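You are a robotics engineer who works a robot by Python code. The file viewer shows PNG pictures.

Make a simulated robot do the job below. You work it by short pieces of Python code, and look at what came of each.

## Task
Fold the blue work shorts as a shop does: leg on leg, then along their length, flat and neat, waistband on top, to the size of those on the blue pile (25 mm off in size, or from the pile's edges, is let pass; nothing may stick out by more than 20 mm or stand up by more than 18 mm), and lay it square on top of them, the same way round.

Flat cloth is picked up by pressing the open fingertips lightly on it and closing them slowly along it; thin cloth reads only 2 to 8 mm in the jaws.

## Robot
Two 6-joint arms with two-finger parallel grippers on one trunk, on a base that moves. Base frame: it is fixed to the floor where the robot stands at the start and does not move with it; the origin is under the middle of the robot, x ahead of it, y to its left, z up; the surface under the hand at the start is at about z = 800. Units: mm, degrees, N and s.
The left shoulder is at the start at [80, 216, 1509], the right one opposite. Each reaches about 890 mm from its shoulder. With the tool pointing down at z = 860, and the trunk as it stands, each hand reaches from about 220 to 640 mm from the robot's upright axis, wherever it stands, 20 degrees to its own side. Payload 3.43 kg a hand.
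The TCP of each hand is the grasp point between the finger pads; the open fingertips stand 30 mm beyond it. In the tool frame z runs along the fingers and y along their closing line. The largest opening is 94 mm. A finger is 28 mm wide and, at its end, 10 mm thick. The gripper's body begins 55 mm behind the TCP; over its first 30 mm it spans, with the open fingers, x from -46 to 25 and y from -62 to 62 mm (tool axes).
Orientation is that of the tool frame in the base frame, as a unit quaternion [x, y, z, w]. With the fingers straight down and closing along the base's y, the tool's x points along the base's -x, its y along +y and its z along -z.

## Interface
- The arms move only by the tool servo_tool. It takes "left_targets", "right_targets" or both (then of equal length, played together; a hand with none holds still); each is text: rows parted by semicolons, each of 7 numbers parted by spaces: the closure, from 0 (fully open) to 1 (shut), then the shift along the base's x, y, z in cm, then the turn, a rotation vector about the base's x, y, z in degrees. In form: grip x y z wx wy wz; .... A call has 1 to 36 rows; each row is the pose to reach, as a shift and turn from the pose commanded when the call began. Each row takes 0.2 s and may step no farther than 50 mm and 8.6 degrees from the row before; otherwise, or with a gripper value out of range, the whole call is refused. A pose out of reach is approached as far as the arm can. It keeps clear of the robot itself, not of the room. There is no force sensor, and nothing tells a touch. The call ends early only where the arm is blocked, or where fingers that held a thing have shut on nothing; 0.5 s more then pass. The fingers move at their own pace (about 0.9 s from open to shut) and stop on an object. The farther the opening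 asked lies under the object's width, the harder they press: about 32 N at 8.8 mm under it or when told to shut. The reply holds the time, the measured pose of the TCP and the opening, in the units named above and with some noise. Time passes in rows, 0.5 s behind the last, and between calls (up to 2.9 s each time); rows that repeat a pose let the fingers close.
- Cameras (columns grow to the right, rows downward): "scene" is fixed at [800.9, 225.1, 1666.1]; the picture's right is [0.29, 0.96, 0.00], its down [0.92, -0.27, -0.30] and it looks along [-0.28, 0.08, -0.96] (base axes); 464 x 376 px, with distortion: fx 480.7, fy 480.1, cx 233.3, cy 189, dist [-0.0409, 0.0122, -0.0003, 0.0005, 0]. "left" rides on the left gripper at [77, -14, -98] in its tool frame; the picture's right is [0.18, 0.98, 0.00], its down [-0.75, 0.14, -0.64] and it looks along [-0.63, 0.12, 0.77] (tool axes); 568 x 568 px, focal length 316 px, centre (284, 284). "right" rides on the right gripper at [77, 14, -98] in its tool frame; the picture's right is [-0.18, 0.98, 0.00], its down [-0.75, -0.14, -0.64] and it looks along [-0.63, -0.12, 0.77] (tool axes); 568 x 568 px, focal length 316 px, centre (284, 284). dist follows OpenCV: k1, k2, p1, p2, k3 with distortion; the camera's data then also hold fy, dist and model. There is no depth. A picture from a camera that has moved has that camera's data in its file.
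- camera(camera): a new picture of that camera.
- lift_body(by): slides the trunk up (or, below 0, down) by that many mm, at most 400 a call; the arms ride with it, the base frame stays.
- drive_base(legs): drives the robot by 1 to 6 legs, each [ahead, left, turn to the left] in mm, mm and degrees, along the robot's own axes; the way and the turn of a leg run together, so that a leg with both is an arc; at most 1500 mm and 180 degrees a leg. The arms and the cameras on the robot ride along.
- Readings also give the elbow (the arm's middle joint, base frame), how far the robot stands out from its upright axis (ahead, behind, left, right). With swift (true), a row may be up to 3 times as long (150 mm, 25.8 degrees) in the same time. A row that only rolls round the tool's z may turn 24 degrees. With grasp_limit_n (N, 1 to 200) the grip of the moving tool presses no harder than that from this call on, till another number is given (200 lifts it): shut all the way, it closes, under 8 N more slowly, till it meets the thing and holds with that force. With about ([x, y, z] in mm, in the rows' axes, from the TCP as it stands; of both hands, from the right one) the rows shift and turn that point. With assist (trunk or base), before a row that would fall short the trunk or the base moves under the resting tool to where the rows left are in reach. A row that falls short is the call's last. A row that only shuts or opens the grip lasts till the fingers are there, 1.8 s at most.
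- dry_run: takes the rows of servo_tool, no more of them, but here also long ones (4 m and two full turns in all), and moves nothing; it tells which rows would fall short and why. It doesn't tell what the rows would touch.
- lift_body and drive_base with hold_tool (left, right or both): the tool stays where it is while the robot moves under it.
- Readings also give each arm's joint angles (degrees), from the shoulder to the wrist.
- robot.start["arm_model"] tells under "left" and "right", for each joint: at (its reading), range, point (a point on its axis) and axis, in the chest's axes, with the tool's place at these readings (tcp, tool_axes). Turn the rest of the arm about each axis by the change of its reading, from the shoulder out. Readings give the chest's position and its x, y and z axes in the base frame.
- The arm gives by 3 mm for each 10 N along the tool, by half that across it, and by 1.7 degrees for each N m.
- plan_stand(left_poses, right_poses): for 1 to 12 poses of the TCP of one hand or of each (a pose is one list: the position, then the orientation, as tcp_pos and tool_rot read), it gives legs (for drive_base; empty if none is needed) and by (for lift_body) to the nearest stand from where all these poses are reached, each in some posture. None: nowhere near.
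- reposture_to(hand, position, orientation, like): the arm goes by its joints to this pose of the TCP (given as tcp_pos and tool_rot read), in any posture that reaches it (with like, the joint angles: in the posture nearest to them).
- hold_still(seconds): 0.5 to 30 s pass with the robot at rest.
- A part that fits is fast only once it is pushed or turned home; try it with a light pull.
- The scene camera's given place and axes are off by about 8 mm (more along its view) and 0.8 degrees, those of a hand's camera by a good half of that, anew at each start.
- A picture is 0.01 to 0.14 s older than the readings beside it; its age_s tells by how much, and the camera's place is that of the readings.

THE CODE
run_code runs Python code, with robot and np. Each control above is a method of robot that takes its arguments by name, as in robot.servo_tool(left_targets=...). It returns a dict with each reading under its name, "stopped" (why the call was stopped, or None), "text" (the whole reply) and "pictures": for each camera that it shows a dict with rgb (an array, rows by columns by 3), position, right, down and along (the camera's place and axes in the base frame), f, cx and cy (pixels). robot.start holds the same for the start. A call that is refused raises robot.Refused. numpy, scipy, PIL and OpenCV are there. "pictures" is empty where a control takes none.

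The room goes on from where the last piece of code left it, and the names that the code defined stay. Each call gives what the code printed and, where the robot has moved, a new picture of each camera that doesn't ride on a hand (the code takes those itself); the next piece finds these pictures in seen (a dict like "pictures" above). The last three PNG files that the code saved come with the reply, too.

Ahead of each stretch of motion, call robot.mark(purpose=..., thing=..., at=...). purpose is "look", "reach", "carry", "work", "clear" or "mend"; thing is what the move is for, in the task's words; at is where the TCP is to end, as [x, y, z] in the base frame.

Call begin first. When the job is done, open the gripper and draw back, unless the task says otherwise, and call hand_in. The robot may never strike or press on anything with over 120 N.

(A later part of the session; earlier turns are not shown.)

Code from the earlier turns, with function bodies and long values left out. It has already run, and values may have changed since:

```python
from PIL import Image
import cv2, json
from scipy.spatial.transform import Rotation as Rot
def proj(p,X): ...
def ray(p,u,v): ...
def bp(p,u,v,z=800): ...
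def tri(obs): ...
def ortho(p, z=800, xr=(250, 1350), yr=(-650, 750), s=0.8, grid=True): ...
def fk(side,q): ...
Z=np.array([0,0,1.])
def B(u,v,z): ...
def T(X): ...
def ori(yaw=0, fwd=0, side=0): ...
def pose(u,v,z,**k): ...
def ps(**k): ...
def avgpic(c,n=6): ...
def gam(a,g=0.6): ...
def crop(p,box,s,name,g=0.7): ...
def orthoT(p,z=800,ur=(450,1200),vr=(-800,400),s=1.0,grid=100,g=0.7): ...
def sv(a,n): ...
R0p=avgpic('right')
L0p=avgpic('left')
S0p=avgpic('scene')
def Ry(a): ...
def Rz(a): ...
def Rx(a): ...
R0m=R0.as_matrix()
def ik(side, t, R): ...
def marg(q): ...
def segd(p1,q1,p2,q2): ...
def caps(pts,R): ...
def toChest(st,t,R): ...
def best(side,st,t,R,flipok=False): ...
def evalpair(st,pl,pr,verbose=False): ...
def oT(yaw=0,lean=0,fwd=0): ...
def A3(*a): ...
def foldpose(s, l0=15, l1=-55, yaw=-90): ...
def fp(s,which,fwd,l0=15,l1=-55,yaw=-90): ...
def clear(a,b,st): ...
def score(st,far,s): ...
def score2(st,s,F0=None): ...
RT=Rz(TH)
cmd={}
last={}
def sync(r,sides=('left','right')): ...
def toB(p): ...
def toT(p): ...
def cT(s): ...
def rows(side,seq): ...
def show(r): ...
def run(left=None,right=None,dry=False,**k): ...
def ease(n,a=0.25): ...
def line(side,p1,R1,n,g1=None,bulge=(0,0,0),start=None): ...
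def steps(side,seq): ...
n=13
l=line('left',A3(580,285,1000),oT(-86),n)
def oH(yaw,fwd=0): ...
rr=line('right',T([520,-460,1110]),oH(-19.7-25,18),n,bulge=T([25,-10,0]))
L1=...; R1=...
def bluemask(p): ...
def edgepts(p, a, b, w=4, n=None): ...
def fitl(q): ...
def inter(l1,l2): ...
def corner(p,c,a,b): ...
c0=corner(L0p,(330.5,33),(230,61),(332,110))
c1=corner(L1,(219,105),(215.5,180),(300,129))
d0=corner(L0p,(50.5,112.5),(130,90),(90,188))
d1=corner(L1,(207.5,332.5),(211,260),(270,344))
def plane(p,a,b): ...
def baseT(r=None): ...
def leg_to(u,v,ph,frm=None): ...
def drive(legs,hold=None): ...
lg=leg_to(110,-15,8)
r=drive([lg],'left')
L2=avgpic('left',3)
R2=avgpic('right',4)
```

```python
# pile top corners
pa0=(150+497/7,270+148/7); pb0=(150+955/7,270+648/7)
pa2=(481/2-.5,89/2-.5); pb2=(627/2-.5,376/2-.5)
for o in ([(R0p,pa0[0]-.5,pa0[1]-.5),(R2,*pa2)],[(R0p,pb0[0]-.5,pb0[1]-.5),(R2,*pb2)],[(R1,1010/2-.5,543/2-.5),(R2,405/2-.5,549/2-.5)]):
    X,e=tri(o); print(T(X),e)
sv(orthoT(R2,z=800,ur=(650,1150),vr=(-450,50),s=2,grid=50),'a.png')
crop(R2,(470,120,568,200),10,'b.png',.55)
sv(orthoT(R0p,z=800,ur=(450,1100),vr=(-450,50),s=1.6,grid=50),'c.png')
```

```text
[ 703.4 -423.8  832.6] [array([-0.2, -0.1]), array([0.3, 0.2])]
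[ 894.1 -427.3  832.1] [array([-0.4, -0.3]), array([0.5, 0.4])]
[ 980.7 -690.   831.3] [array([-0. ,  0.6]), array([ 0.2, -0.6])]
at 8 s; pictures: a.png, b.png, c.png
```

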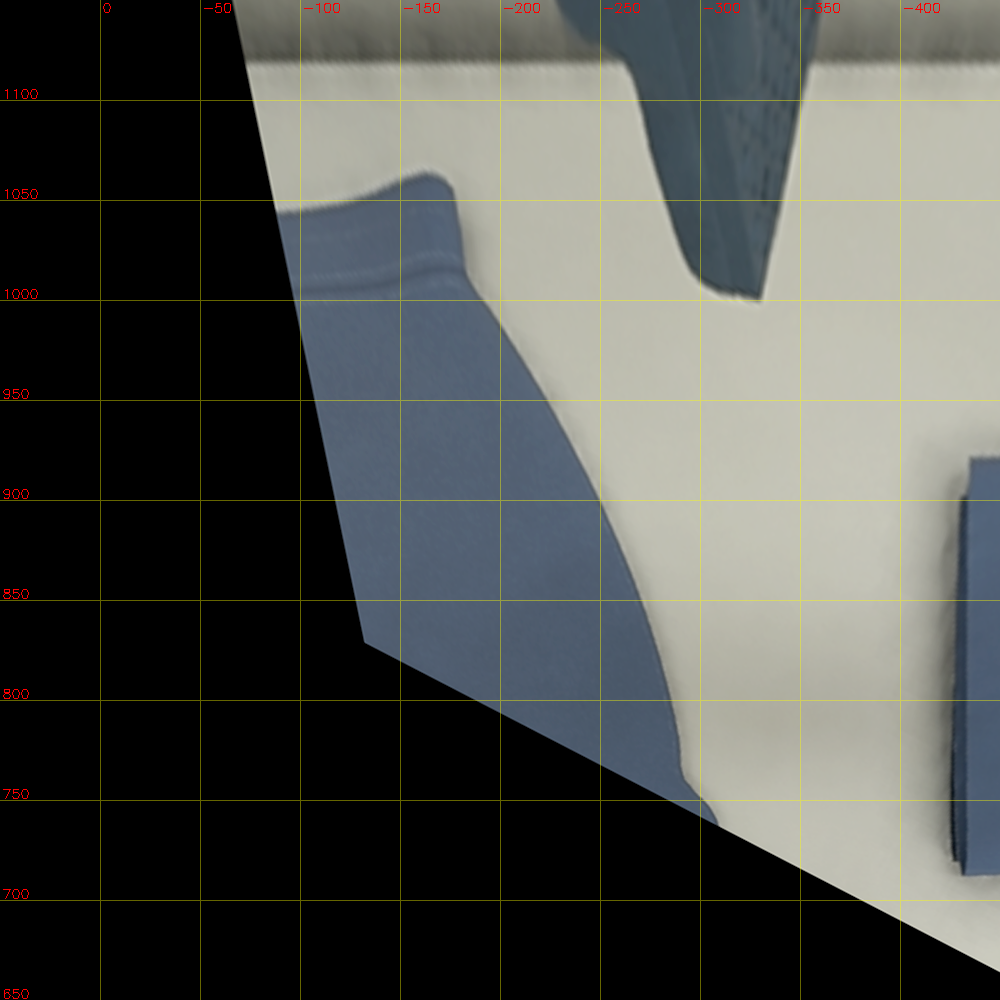

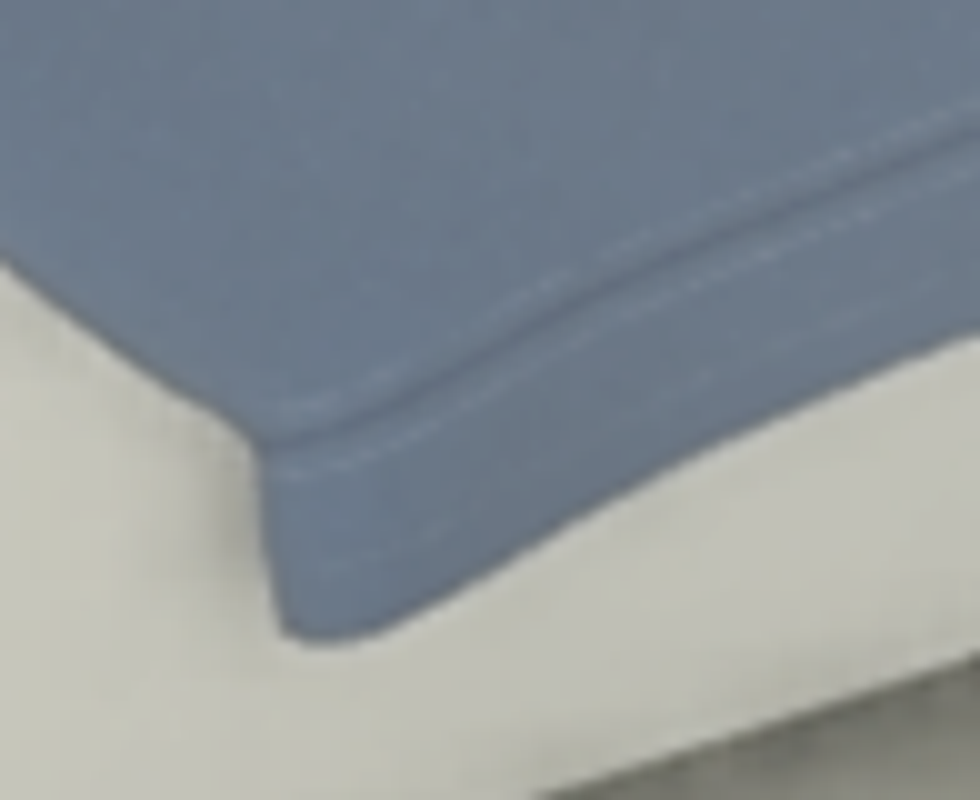

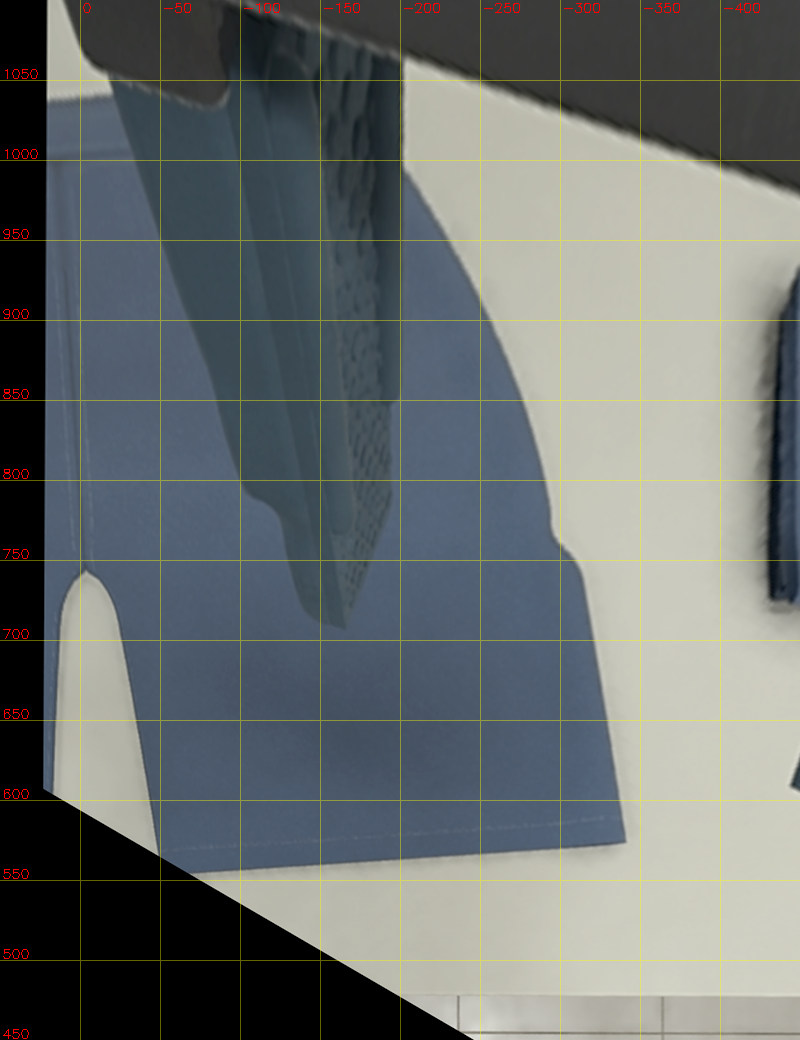

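```python
robot.mark(purpose='reach',thing='blue work shorts, hem and waistband corners of the left leg',at=[float(x) for x in B(950,193,975)])
lg=leg_to(295,-45,63); print(lg)
r=drive([lg],'left')
def lift(by,hold=None):
    k={'hold_tool':hold} if hold else {}
    r=robot.lift_body(by=by,**k); last['r']=r; show(r); sync(r); return r
if not r['stopped']:
    R3=avgpic('right',3)
    r=lift(-125)
    L4=avgpic('left',4); R4=avgpic('right',4)
    crop(R4,(0,0,568,568),2,'b.png'); crop(L4,(0,0,568,568),2,'a.png')
    sv(orthoT(R3,z=800,ur=(800,1150),vr=(-100,400),s=2,grid=50),'c.png')
```

```text
[135.2, -139.4, 54.5]
left T [579.  287.7 999.1] err [-0.6  0.2  0. ] rot err 0.2 w 94.0 q [ -43.   19.    0.   82.   -0. -101. -106.]
right T [ 938.6  208.2 1109.1] err [246.3 599.8   0. ] rot err 54.4 w 94.0 q [  30.   18.    0.  102.    2. -102.   -4.]
t 15.5 base T [291.1 -49.1] ph 63.1 H 1508.4
stands out: [560.0, 390.0, 320.0, 520.0]
left T [579.1 287.5 874.9] err [   0.2   -0.2 -124.2] rot err 0.0 w 94.0 q [ -43.   19.    0.   82.   -0. -102. -106.]
right T [939.1 208.  985.2] err [   0.5   -0.2 -123.9] rot err 0.0 w 94.0 q [  30.   18.    0.  102.    2. -103.   -4.]
t 17.6 base T [291.1 -49.1] ph 63.1 H 1383.4
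at 18 s; pictures: scene, b.png, a.png, c.png
```

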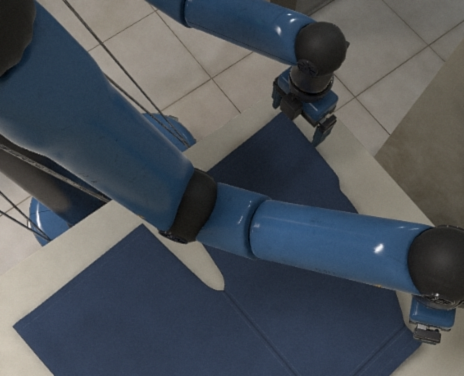

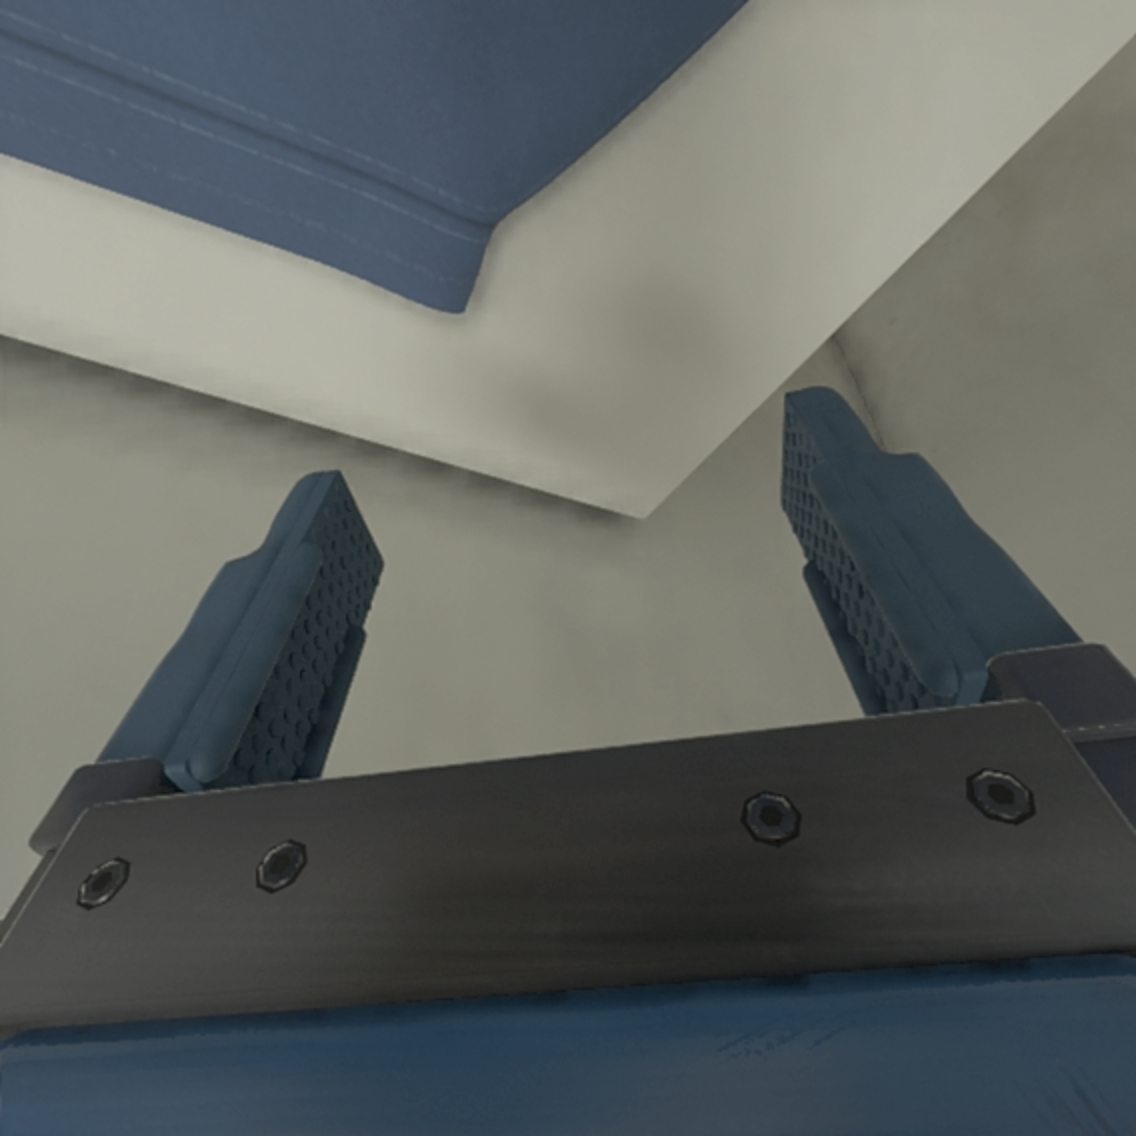

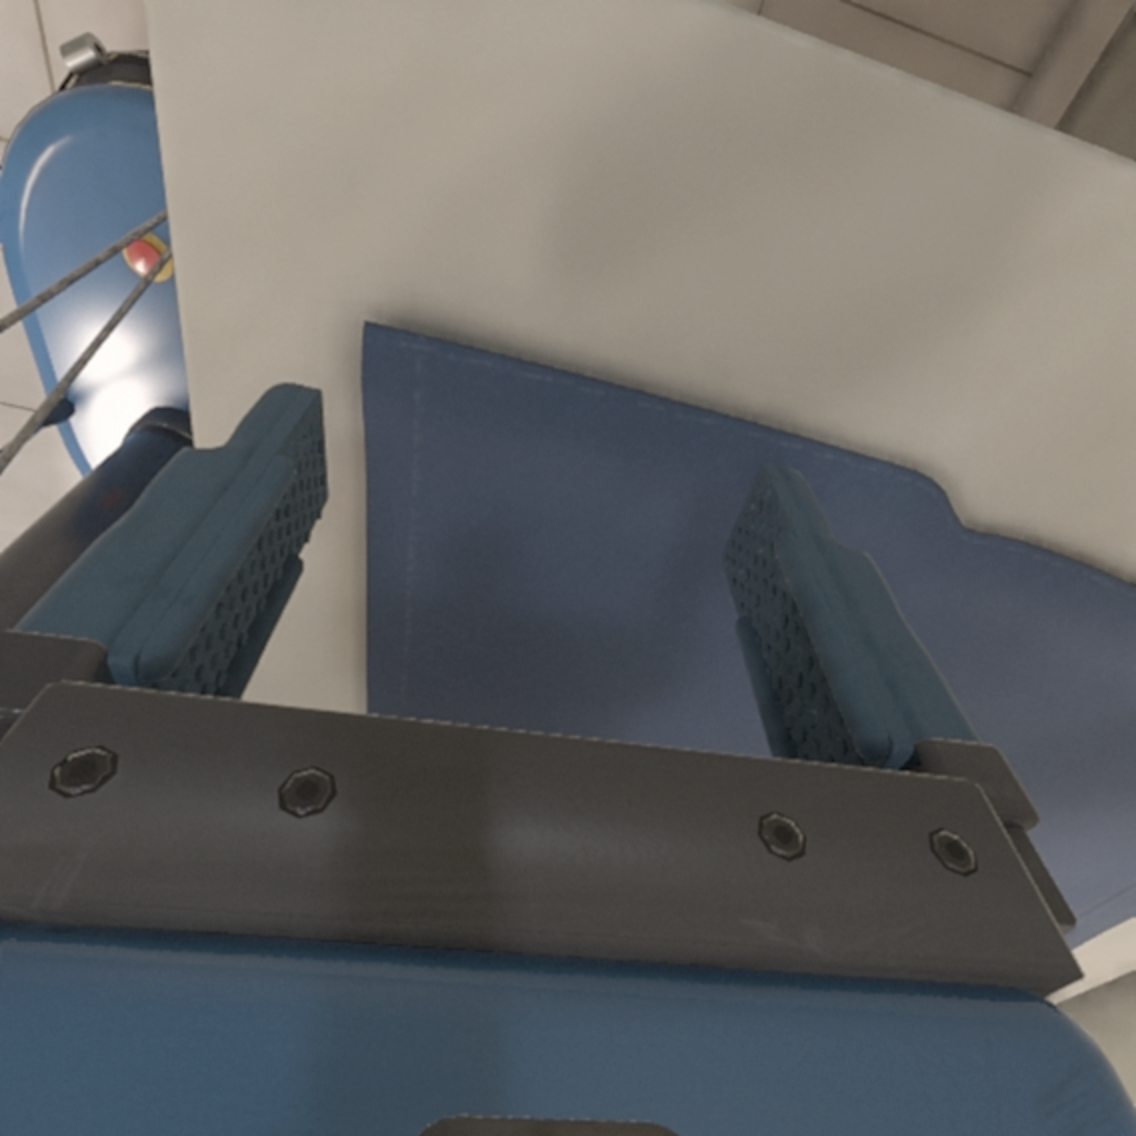

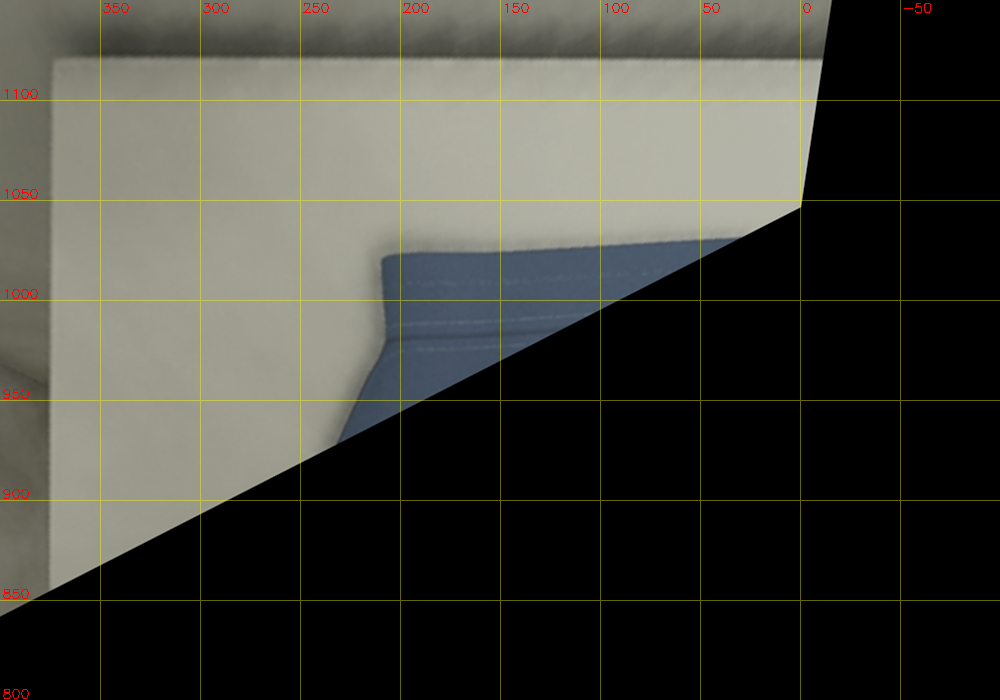

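```python
from scipy.optimize import least_squares
views=[('left',L0p),('left',L1),('left',L2),('left',L4),('right',R0p),('right',R1),('right',R2),('right',R3),('right',R4)]
def gmask(side):
    m=np.zeros((568,568),np.uint8)
    pl=np.array([(0,305),(88,215),(110,215),(135,184),(168,188),(172,255),(158,285),(130,342),(375,372),(358,310),(354,275),(378,225),(405,227),(440,272),(492,364),(530,400),(568,480),(568,568),(0,568)])
    if side=='right': pl=np.c_[567-pl[:,0],pl[:,1]]
    cv2.fillPoly(m,[pl.astype(np.int32)],1); return cv2.dilate(m,np.ones((9,9),np.uint8))
GM={s:gmask(s) for s in('left','right')}
def fixcam(p,x):
    A=np.array([p['right'],p['down'],p['along']]).T
    uu,_,vv=np.linalg.svd(A); A=uu@vv
    A2=A@Rot.from_rotvec(np.radians(x[3:6])).as_matrix(); q=dict(p)
    q['position']=p['position']+A@x[:3]; q['right'],q['down'],q['along']=A2.T; q['cx']=p['cx']-.5; q['cy']=p['cy']-.5
    return q
def bpm(p,uv,z):
    uv=np.atleast_2d(uv); d=p['along']+((uv[:,:1]-p['cx'])/p['f'])*p['right']+((uv[:,1:]-p['cy'])/p['f'])*p['down']
    return T(p['position']+d*((z-p['position'][2])/d[:,2])[:,None])
# x: left6 right6, zt, front, back, leftv, rightv, ang
x0=np.r_[np.zeros(12),800,476,1117,373,-820,0]
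def tline(x,k):
    a=np.radians(x[17]); du=A3(np.cos(a),np.sin(a),0); dv=A3(-np.sin(a),np.cos(a),0); z=Z*x[12]
    c=lambda u,v: u*du+v*dv+z
    return {0:(c(x[13],x[15]),c(x[13],x[16]),du),1:(c(x[14],x[15]),c(x[14],x[16]),-du),2:(c(x[13],x[15]),c(x[14],x[15]),-dv),3:(c(x[13],x[16]),c(x[14],x[16]),dv)}[k]
def collect(x,w):
    obs=[]
    for i,(s,p) in enumerate(views):
        q=fixcam(p,x[:6] if s=='left' else x[6:12]); g=p['rgb'].astype(np.float32).mean(-1)
        for k in range(4):
            a,b,inn=tline(x,k); pts=[]
            for t in np.linspace(.02,.98,120):
                X=a+(b-a)*t; uv=proj(q,RT@X); uv2=proj(q,RT@(X+(b-a)*1e-3)); uv3=proj(q,RT@(X+inn))
                if not(12<uv[0]<556 and 12<uv[1]<556) or GM[s][int(uv[1]),int(uv[0])]: continue
                d=uv2-uv; d/=np.linalg.norm(d); nn=A3(-d[1],d[0]); nn*=np.sign(nn@(uv3-uv))
                o=np.arange(-w,w+.01,.25); qq=(uv+o[:,None]*nn).astype(np.float32)
                v=cv2.remap(g,qq[None,:,0],qq[None,:,1],cv2.INTER_CUBIC)[0]; dv=np.diff(v); j=dv.argmax()
                if dv[j]<1.5 or j<4 or j>len(dv)-5: continue
                sl=slice(j-4,j+5); ww=np.maximum(dv[sl],0); pts.append(uv+nn*(((o[1:]+o[:-1])/2)[sl]*ww).sum()/ww.sum())
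            if len(pts)>5: obs.append((i,k,np.array(pts)))
    return obs
def resid(x,obs,det=False):
    out=[]
    for i,k,pts in obs:
        s,p=views[i]; q=fixcam(p,x[:6] if s=='left' else x[6:12]); a,b,_=tline(x,k)
        n=np.cross(RT@a-q['position'],RT@b-q['position']); l=A3(n@q['right'],n@q['down'],n@q['along']); l/=np.hypot(l[0],l[1])
        e=(pts[:,0]-q['cx'])*l[0]+(pts[:,1]-q['cy'])*l[1]+q['f']*l[2]
        if det: print(i,s,k,len(pts),'%.2f %.2f'%(np.median(e),e.std()))
        out.append(e/0.5*np.sqrt(3/len(pts)))
    for side,(ia,ua),(ib,ub) in ties:
        qa=fixcam(views[ia][1],x[:6] if side=='left' else x[6:12]); qb=fixcam(views[ib][1],x[:6] if side=='left' else x[6:12])
        X,e=tri([(qa,*ua),(qb,*ub)]); e=np.r_[proj(qa,X)-ua,proj(qb,X)-ub]; out.append(e/0.7)
        if det: print('tie',T(X),e)
    out.append(x[:12]/np.tile([3,3,3,.4,.4,.4],2))
    return np.concatenate(out)
c4=corner(L4,(182.5,160.5),(182,200),(260,184))
ties=[('left',(0,c0),(1,c1)),('left',(0,d0),(1,d1)),('left',(0,c0),(3,c4)),('right',(4,A3(*pa0)-.5),(6,A3(*pa2))),('right',(4,A3(*pb0)-.5),(6,A3(*pb2)))]
x=x0.copy()
for w in (9,4,3):
    obs=collect(x,w); x=least_squares(resid,x,args=(obs,),loss='soft_l1',f_scale=.5).x; print(x.round(2).tolist())
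_=resid(x,obs,True); CAL={'left':x[:6],'right':x[6:12]}
```

```text
[2.57, -1.77, 5.6, 0.24, 0.65, 0.5, 2.65, -3.08, 4.23, 0.26, 0.3, 0.11, 799.7, 480.96, 1114.9, 379.9, -815.26, -0.13]
[3.78, -2.14, 3.85, -0.04, 0.57, 0.22, 3.55, -3.38, 4.3, 0.27, 0.31, 0.08, 799.49, 480.93, 1114.6, 379.61, -815.15, -0.07]
[3.67, -2.28, 3.94, -0.04, 0.58, 0.24, 3.72, -3.46, 4.31, 0.28, 0.3, 0.08, 799.47, 480.94, 1114.39, 379.66, -814.9, -0.07]
0 left 2 40 -0.19 0.23
1 left 0 20 0.04 0.15
1 left 2 36 -0.08 0.55
2 left 0 21 0.21 0.19
2 left 2 38 -0.06 0.45
3 left 0 9 -0.17 0.22
3 left 2 17 0.05 0.17
4 right 0 38 0.03 0.27
4 right 3 17 -0.05 0.09
5 right 0 29 0.05 0.12
5 right 3 62 -0.15 0.11
6 right 1 53 -0.21 0.19
6 right 3 39 0.18 0.17
7 right 1 36 0.17 0.08
7 right 2 48 0.03 0.12
8 right 1 32 -0.05 0.09
8 right 2 53 0.13 0.19
tie [529.1 300.1 807.4] [-0.  0. -0. -0.]
tie [548.2  19.9 803. ] [-0. -0.  0.  0.]
tie [529.  300.2 807.2] [ 0.1 -0.2  0.2  0.2]
tie [ 707.9 -419.3  822.9] [-0.1 -0.1  0.2  0.1]
tie [ 900.4 -421.9  822.6] [-0.2 -0.1  0.2  0.2]
at 18 s; pictures: none, as the robot has not moved
```

```python
def F(side,p): return fixcam(p,CAL[side])
def tool_ray(side,uv,cal=True):
    if side=='left': p=dict(position=A3(77,-14,-98),right=A3(.1837,.983,0),down=A3(-.755,.141,-.640),along=A3(-.629,.1176,.768))
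    else: p=dict(position=A3(77,14,-98),right=A3(-.1837,.983,0),down=A3(-.755,-.141,-.640),along=A3(-.629,-.1176,.768))
    p.update(f=315.5,cx=284.,cy=284.); q=fixcam(p,CAL[side] if cal else np.zeros(6)); return q['position'],ray(q,*uv)
for side,pts in (('left',[((320.5,390),-47),((327,497),-47),((763,466),47),((722,555),47)]),('right',[((340,470),-47),((384,564),-47),((785,393),47),((782,497),47)])):
    for cal in (False,True):
        o=[]
        for uv,y in pts:
            c,d=tool_ray(side,A3(*uv)/2-.5,cal); o.append(c+d*(y-c[1])/d[1])
        print(side,cal,np.array(o).round(1).tolist())
for nm,s,p,uv in [('LHo','left',L4,c4),('LHi','left',L1,d1),('LW','right',R4,(232,156)),('LWband','right',R4,(246.5,112)),('RHo','right',R0p,(213.7,174)),('crotch','right',R0p,(539.5,154.5)),('RW','right',R2,(498,182.7)),('RWband','right',R2,(495.5,164))]:
    print(nm,bpm(F(s,p),uv,802),bpm(F(s,p),uv,810))
print(T(tri([(F('right',R4),232,156),(F('right',R3),*proj(F('right',R3),bp(R3,*proj(R3,B(1021,209,800)),800))+0)])[0]))
sv(orthoT(F('right',R4),z=803,ur=(880,1130),vr=(50,380),s=3,grid=25),'a.png')
sv(orthoT(F('left',L4),z=803,ur=(470,760),vr=(80,390),s=3,grid=25),'b.png')
sv(orthoT(F('right',R2),z=822,ur=(650,1050),vr=(-750,-380),s=2.5,grid=25),'c.png')
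```

```text
left False [[24.6, -47.0, 3.7], [2.9, -47.0, 3.3], [8.1, 47.0, 35.4], [-20.9, 47.0, 36.4]]
left True [[16.3, -47.0, 24.7], [-9.0, -47.0, 24.5], [14.2, 47.0, 27.9], [-12.1, 47.0, 28.7]]
right False [[16.7, -47.0, 19.4], [-9.3, -47.0, 18.8], [15.6, 47.0, 22.3], [-9.4, 47.0, 21.7]]
right True [[11.8, -47.0, 34.2], [-16.3, -47.0, 33.8], [23.4, 47.0, 11.9], [1.8, 47.0, 11.4]]
LHo [[527.7 298.2 802. ]] [[529.4 301.4 810. ]]
LHi [[548.1  18.6 802. ]] [[548.6  28.  810. ]]
LW [[1016.6  215.5  802. ]] [[1011.2  213.7  810. ]]
LWband [[975. 212. 802.]] [[970.9 210.3 810. ]]
RHo [[ 574.1 -330.6  802. ]] [[ 572.4 -327.6  810. ]]
crotch [[740.1  -2.  802. ]] [[734.7  -6.2 810. ]]
RW [[1050.4 -171.6  802. ]] [[1040.8 -175.4  810. ]]
RWband [[1008.6 -177.9  802. ]] [[ 999.9 -181.6  810. ]]
[1018.6  212.2  801.5]
at 18 s; pictures: a.png, b.png, c.png
```

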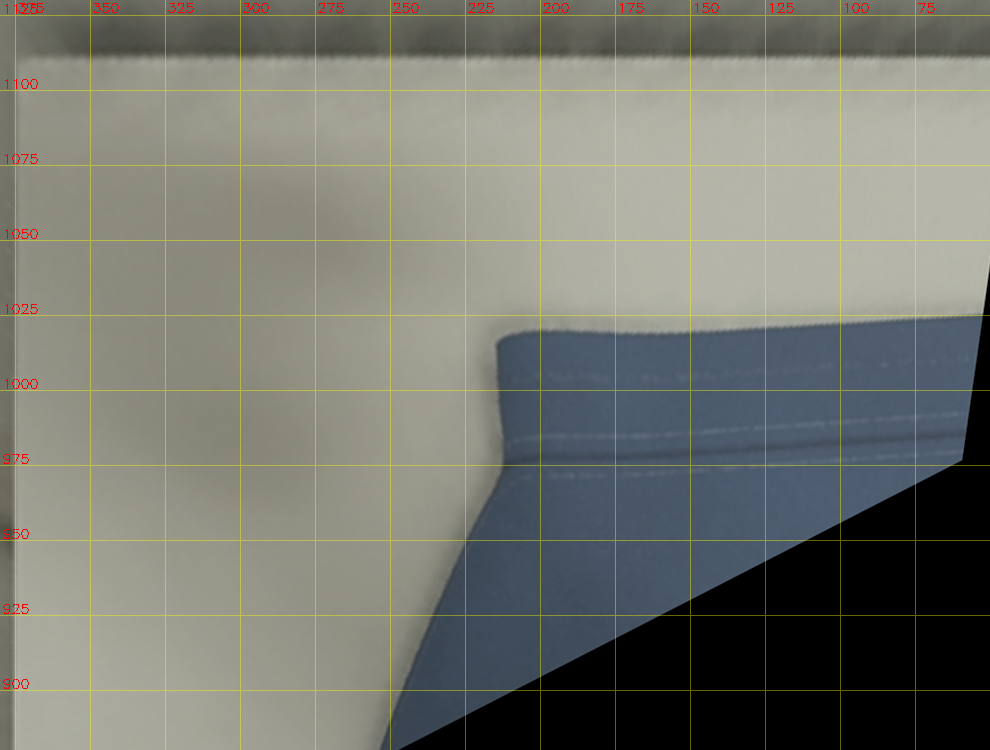

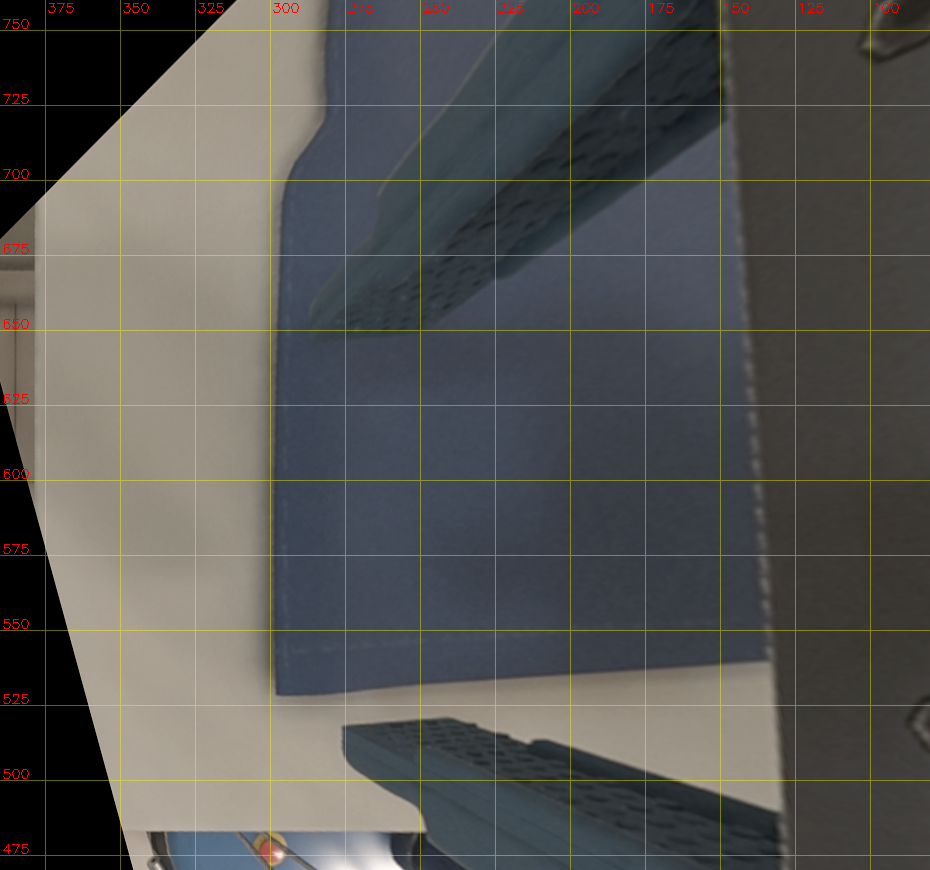

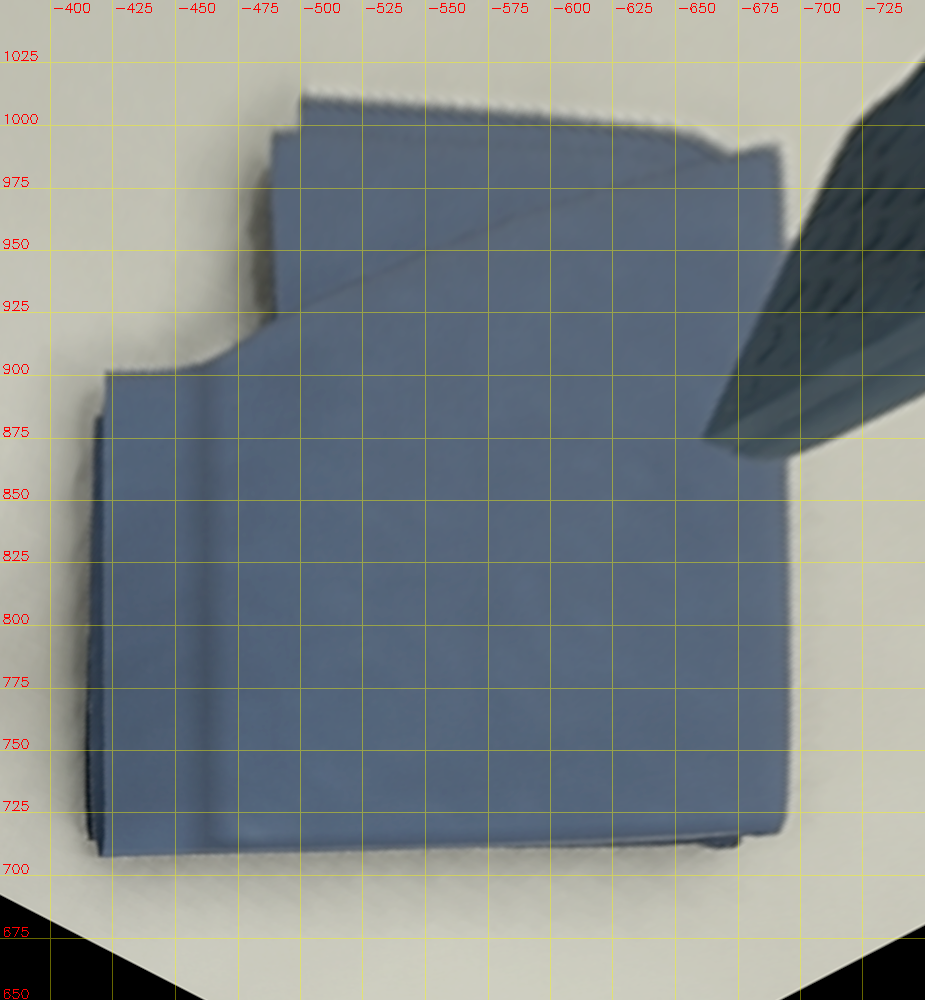

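```python
def toolcam(side):
    if side=='left': p=dict(position=A3(77,-14,-98),right=A3(.1837,.983,0),down=A3(-.755,.141,-.640),along=A3(-.629,.1176,.768))
    else: p=dict(position=A3(77,14,-98),right=A3(-.1837,.983,0),down=A3(-.755,-.141,-.640),along=A3(-.629,-.1176,.768))
    p.update(f=315.5,cx=284.,cy=284.); return p
FT={'left':[((320.5,390),1,-47),((327,497),-1,-47),((763,466),1,47),((722,555),-1,47)],'right':[((340,470),1,-47),((384,564),-1,-47),((785,393),1,47),((782,497),-1,47)]}
def resid2(x,obs,det=False):
    out=[resid(x[:18],obs,det)]
    for s,o in (('left',0),('right',6)):
        q=fixcam(toolcam(s),x[o:o+6])
        for uv,sx,y in FT[s]:
            e=proj(q,A3(sx*x[18],y,x[19]))-(A3(*uv)/2-.5); out.append(e/0.8)
            if det: print(s,e)
    out.append([(x[18]-13)/1,(x[19]-28.5)/1.5]); return np.concatenate(out)
x=np.r_[x[:18],13,28]
for w in (4,3):
    obs=collect(x,w); x=least_squares(resid2,x,args=(obs,),loss='soft_l1',f_scale=1).x; print(x.round(2).tolist())
_=resid2(x,obs,True); CAL={'left':x[:6],'right':x[6:12]}; XC=x.copy()
for nm,s,p,uv in [('LHo','left',L4,c4),('LHi','left',L1,d1),('LW','right',R4,(232,156)),('LWband','right',R4,(246.5,112)),('RHo','right',R0p,(213.7,174)),('crotch','right',R0p,(539.5,154.5)),('crotch','left',L1,(331,363)),('RW','right',R2,(498,182.7)),('RWband','right',R2,(495.5,164))]:
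    print(nm,bpm(F(s,p),uv,802),bpm(F(s,p),uv,810))
```

```text
[4.72, -1.23, 5.19, 0.06, 0.43, 0.03, 0.1, -1.96, 6.6, 0.21, 0.26, 0.17, 798.45, 481.06, 1119.45, 378.6, -820.93, -0.06, 13.16, 28.14]
[4.72, -1.23, 5.2, 0.05, 0.43, 0.03, 0.1, -1.93, 6.66, 0.22, 0.26, 0.17, 798.39, 481.04, 1119.42, 378.56, -820.86, -0.06, 13.15, 28.14]
0 left 2 40 -0.57 0.23
1 left 0 20 0.22 0.24
1 left 2 35 -0.15 0.45
2 left 0 21 0.35 0.28
2 left 2 37 -0.12 0.50
3 left 0 9 -0.26 0.19
3 left 2 16 0.26 0.14
4 right 0 38 -0.45 0.49
4 right 3 17 -0.10 0.07
5 right 0 29 0.53 0.18
5 right 3 60 -0.08 0.12
6 right 1 53 0.37 0.26
6 right 3 38 0.15 0.12
7 right 1 36 0.13 0.15
7 right 2 47 -0.05 0.18
8 right 1 32 -0.35 0.11
8 right 2 52 -0.06 0.28
tie [529.7 299.3 809.4] [ 0.1 -0.3  0.2  0.2]
tie [549.   19.1 803.2] [-0.1 -0.5  0.3  0.2]
tie [529.8 299.4 808. ] [ 0.  -0.1  0.1  0.1]
tie [ 709.1 -424.2  822. ] [ 0.1  0.1 -0.2 -0.1]
tie [ 901.6 -427.   822.2] [ 0.  0. -0. -0.]
left [0.5 0.5]
left [0.6 0.6]
left [-1.4 -0.1]
left [-1.1  1. ]
right [1.5 0.1]
right [ 1.4 -0.9]
right [-0.6  0.7]
right [-0.9  2.5]
LHo [[528.5 297.  802. ]] [[530.2 300.2 810. ]]
LHi [[548.6  17.9 802. ]] [[549.   27.3 810. ]]
LW [[1020.9  213.7  802. ]] [[1015.5  211.9  810. ]]
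LWband [[979.3 210.2 802. ]] [[975.2 208.5 810. ]]
RHo [[ 574.6 -334.9  802. ]] [[ 572.9 -331.9  810. ]]
crotch [[740.9  -7.2 802. ]] [[735.5 -11.4 810. ]]
crotch [[738.7  -3.6 802. ]] [[733.9   6.4 810. ]]
RW [[1052.5 -176.4  802. ]] [[1042.8 -180.2  810. ]]
RWband [[1010.6 -182.7  802. ]] [[1001.8 -186.3  810. ]]
at 18 s; pictures: none, as the robot has not moved
```

```python
AX=4.1; O_=A3(551.5,-17.5,0); a_=A3(np.cos(np.radians(AX)),np.sin(np.radians(AX)),0); b_=A3(-a_[1],a_[0],0)
def SH(al,lat,z): return O_+al*a_+lat*b_+z*Z
def gw(w): return 1-w/94.
def oS(lean=0,fwd=0,yaw=-90): return Rz(np.radians(AX))@oT(yaw,lean,fwd)
W0=52; n=19
l=line('left',SH(39,298,842),oS(),n,gw(W0)); rr=line('right',SH(442,181,842),oS(),n,gw(W0),bulge=(0,0,10))
print(steps('left',l),steps('right',rr))
r=run(l,rr,dry=True)
if 'short' not in r['text']:
    robot.mark(purpose='reach',thing='blue work shorts, hem and waistband corners of the left leg',at=[float(x) for x in RT@SH(442,181,828)])
    r=run(l,rr)
    L5=avgpic('left',3); R5=avgpic('right',3)
    crop(L5,(0,0,568,400),2,'a.png'); crop(R5,(0,0,568,400),2,'b.png')
```

```text
(np.float64(2.4387007685615414), np.float64(0.021359855257769858)) (np.float64(12.12019347243499), np.float64(8.750647486369102))
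every row is in reach
Traceback (most recent call last):
  File "code20", line 12, in <module>
    r=run(l,rr)
  File "code11", line 31, in run
    r=robot.servo_tool(**a,**k)
Refused: row 6 steps farther than a row can; nothing moved
at 18 s; pictures: scene
```

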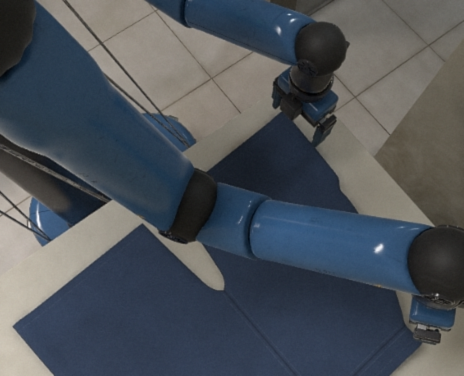

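```python
n=20
l=line('left',SH(39,298,842),oS(),n,gw(W0)); rr=line('right',SH(442,181,842),oS(),n,gw(W0),bulge=(0,0,10))
print(steps('left',l),steps('right',rr))
r=run(l,rr)
L5=avgpic('left',3); R5=avgpic('right',3)
def over(side,p,pts,box=(0,0,568,400),s=2,name='a.png',g=.7):
    q=F(side,p); im=np.array(Image.fromarray(gam(p['rgb'],g)).crop(box).resize(((box[2]-box[0])*s,(box[3]-box[1])*s),Image.BICUBIC))
    for X in pts:
        uv=(proj(q,RT@X)+.5-box[:2])*s; cv2.circle(im,(int(uv[0]),int(uv[1])),3,(255,0,0),-1)
    sv(im,name)
def foot(side,w,z=801):
    p,R=cT(side); return [A3(*(p+R@A3(sx*13,sy*(w/2+t),30))[:2],z) for sx in(-1,1) for sy in(-1,1) for t in(0,10)]
over('left',L5,foot('left',W0),name='a.png'); over('right',R5,foot('right',W0),name='b.png')
```

```text
(np.float64(2.3167657301334867), np.float64(0.020291862494882473)) (np.float64(11.589684335054262), np.float64(8.313115112050653))
left T [569.1 282.4 841.3] err [ 0.  -0.1 -0.7] rot err 0.4 w 51.9 q [ -43.   17.    0.   79.   -0.  -97. -106.]
right T [978.8 194.3 841.1] err [-0.6 -0.3 -0.9] rot err 0.2 w 52.0 q [ 33.  30.   0.  59.   0. -89. 116.]
t 22.1 base T [291.  -49.1] ph 63.1 H 1383.4
left joints allow a turn about the tool's z of: [60.0, -270.0]
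right joints allow a turn about the tool's z of: [50.0, -280.0]
at 22 s; pictures: scene, a.png, b.png
```

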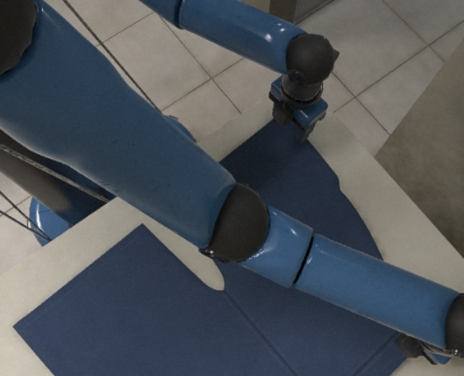

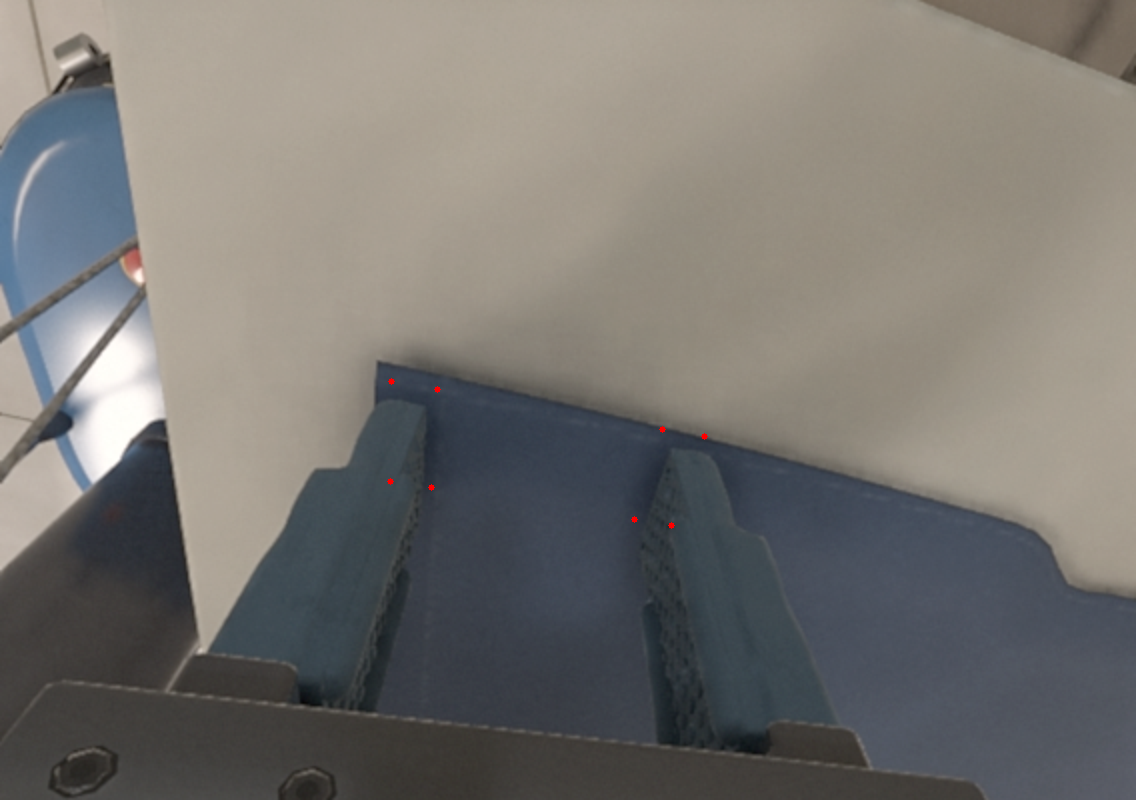

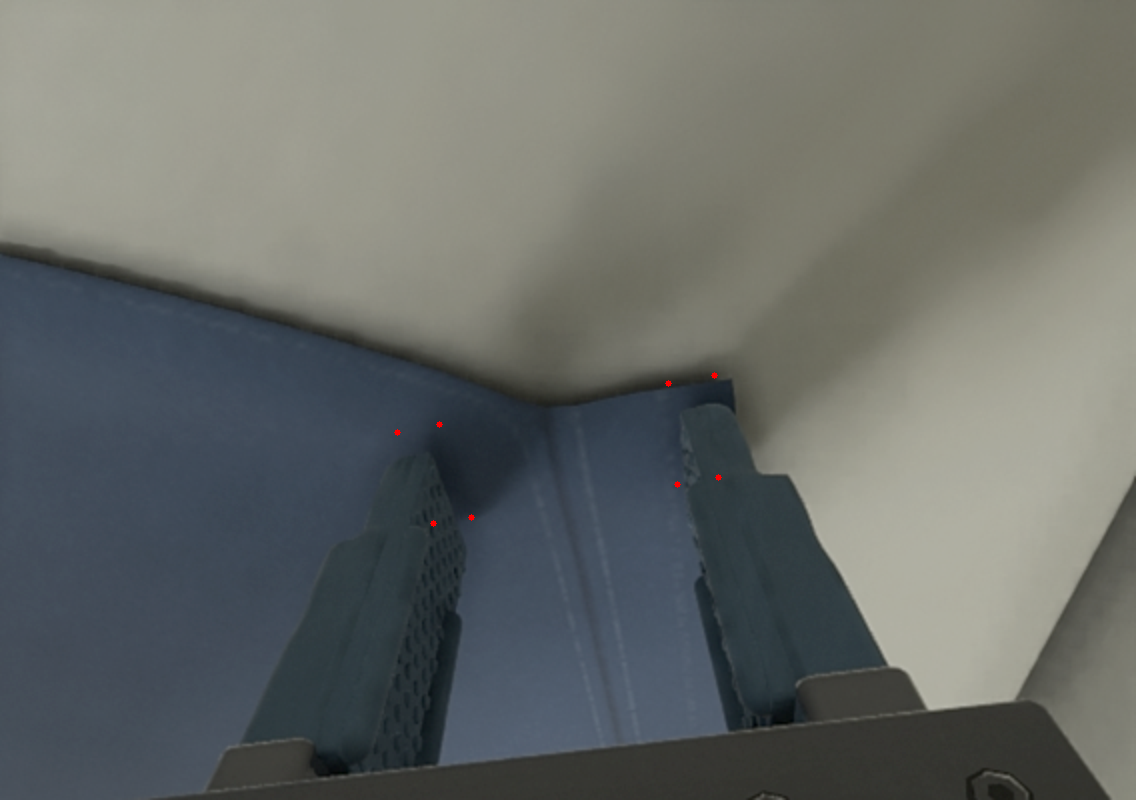

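```python
n=4
l=line('left',SH(39,298,828.5),oS(),n); rr=line('right',SH(442,179,828.5),oS(),n)
r=run(l,rr)
def reads(n=6):
    rs=[robot.camera(camera='scene') for _ in range(n)]
    if 'left_tcp_pos' not in rs[0]: print(rs[0].keys()); return
    for s in('left','right'):
        p=np.array([T(x[s+'_tcp_pos']) for x in rs]); print(s,'mean',p.mean(0),'err',p.mean(0)-cT(s)[0],'sd',p.std(0).round(2).tolist(),'w',np.mean([x[s+'_width'] for x in rs]).round(2))
reads()
L6=avgpic('left',3); R6=avgpic('right',3)
over('left',L6,foot('left',W0,800),box=(120,120,440,330),s=3,name='a.png'); over('right',R6,foot('right',W0,800),box=(120,120,440,330),s=3,name='b.png')
```

```text
left T [569.1 282.5 832.1] err [ 0.  -0.   3.6] rot err 0.3 w 52.0 q [ -43.   17.    0.   77.   -0.  -95. -106.]
right T [978.6 193.4 832.8] err [-1.   0.8  4.3] rot err 0.5 w 52.0 q [ 33.  30.   0.  57.   0. -87. 116.]
t 23.2 base T [291.  -49.1] ph 63.1 H 1383.7
left joints allow a turn about the tool's z of: [60.0, -270.0]
right joints allow a turn about the tool's z of: [50.0, -280.0]
dict_keys(['stopped', 'text', 'taken', 'pictures'])
at 23 s; pictures: scene, a.png, b.png
```

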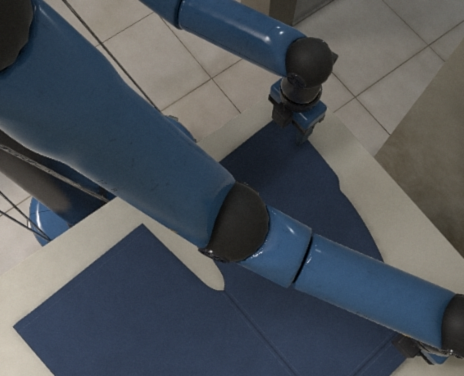

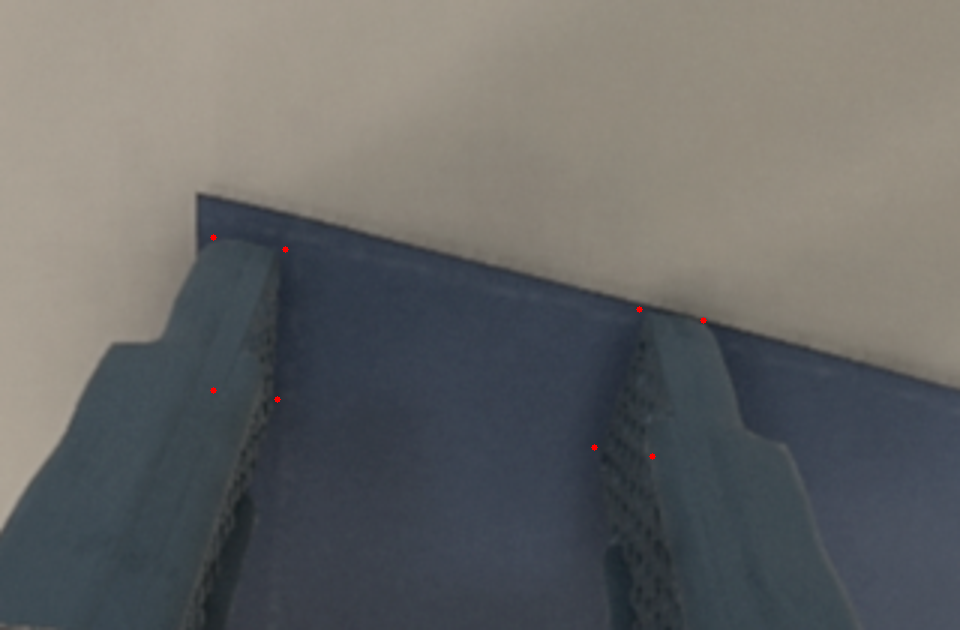

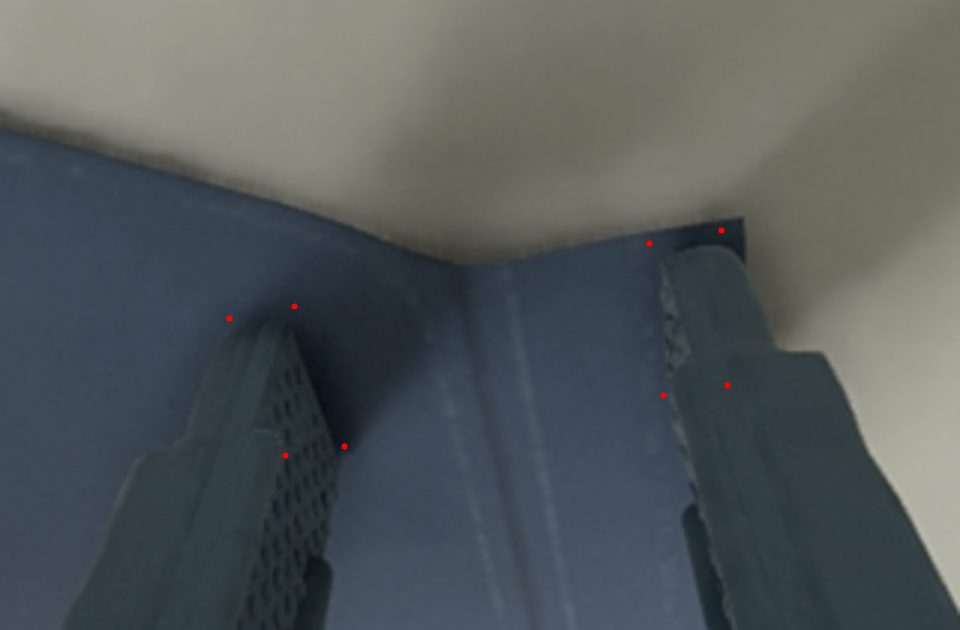

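```python
ws=[52,46,40,34,28,22,16,10,0,0,0]
def pinch(c,dirv,R,ws,w0,frac=1.0,wend=3):
    seq=[]; prev=w0
    for w in ws:
        seq.append(((c+dirv*frac*(w0-max(prev,wend))/2,R),gw(w))); prev=w
    return seq
l=pinch(SH(39,298,830.8),a_,oS(),ws,W0); rr=pinch(SH(442,179,831.5),-a_,oS(),ws,W0)
robot.mark(purpose='reach',thing='blue work shorts: pinch the left leg at hem and waistband',at=[float(x) for x in RT@rr[-1][0][0]])
r=run(l,rr)
L7=avgpic('left',3); R7=avgpic('right',3)
crop(L7,(0,0,568,400),2,'a.png',.6); crop(R7,(0,0,568,400),2,'b.png',.6)
```

```text
left T [593.2 284.2 832.4] err [-0.3 -0.1  1.6] rot err 0.4 w 8.8 q [ -44.   22.    0.   71.   -0.  -93. -106.]
right T [954.9 190.9 833.3] err [-0.2 -0.   1.8] rot err 0.3 w 10.7 q [ 32.  26.   0.  65.  -0. -90. 117.]
t 25.9 base T [291.  -49.1] ph 63.1 H 1383.4
left joints allow a turn about the tool's z of: [60.0, -270.0]
right joints allow a turn about the tool's z of: [50.0, -290.0]
at 26 s; pictures: scene, a.png, b.png
```

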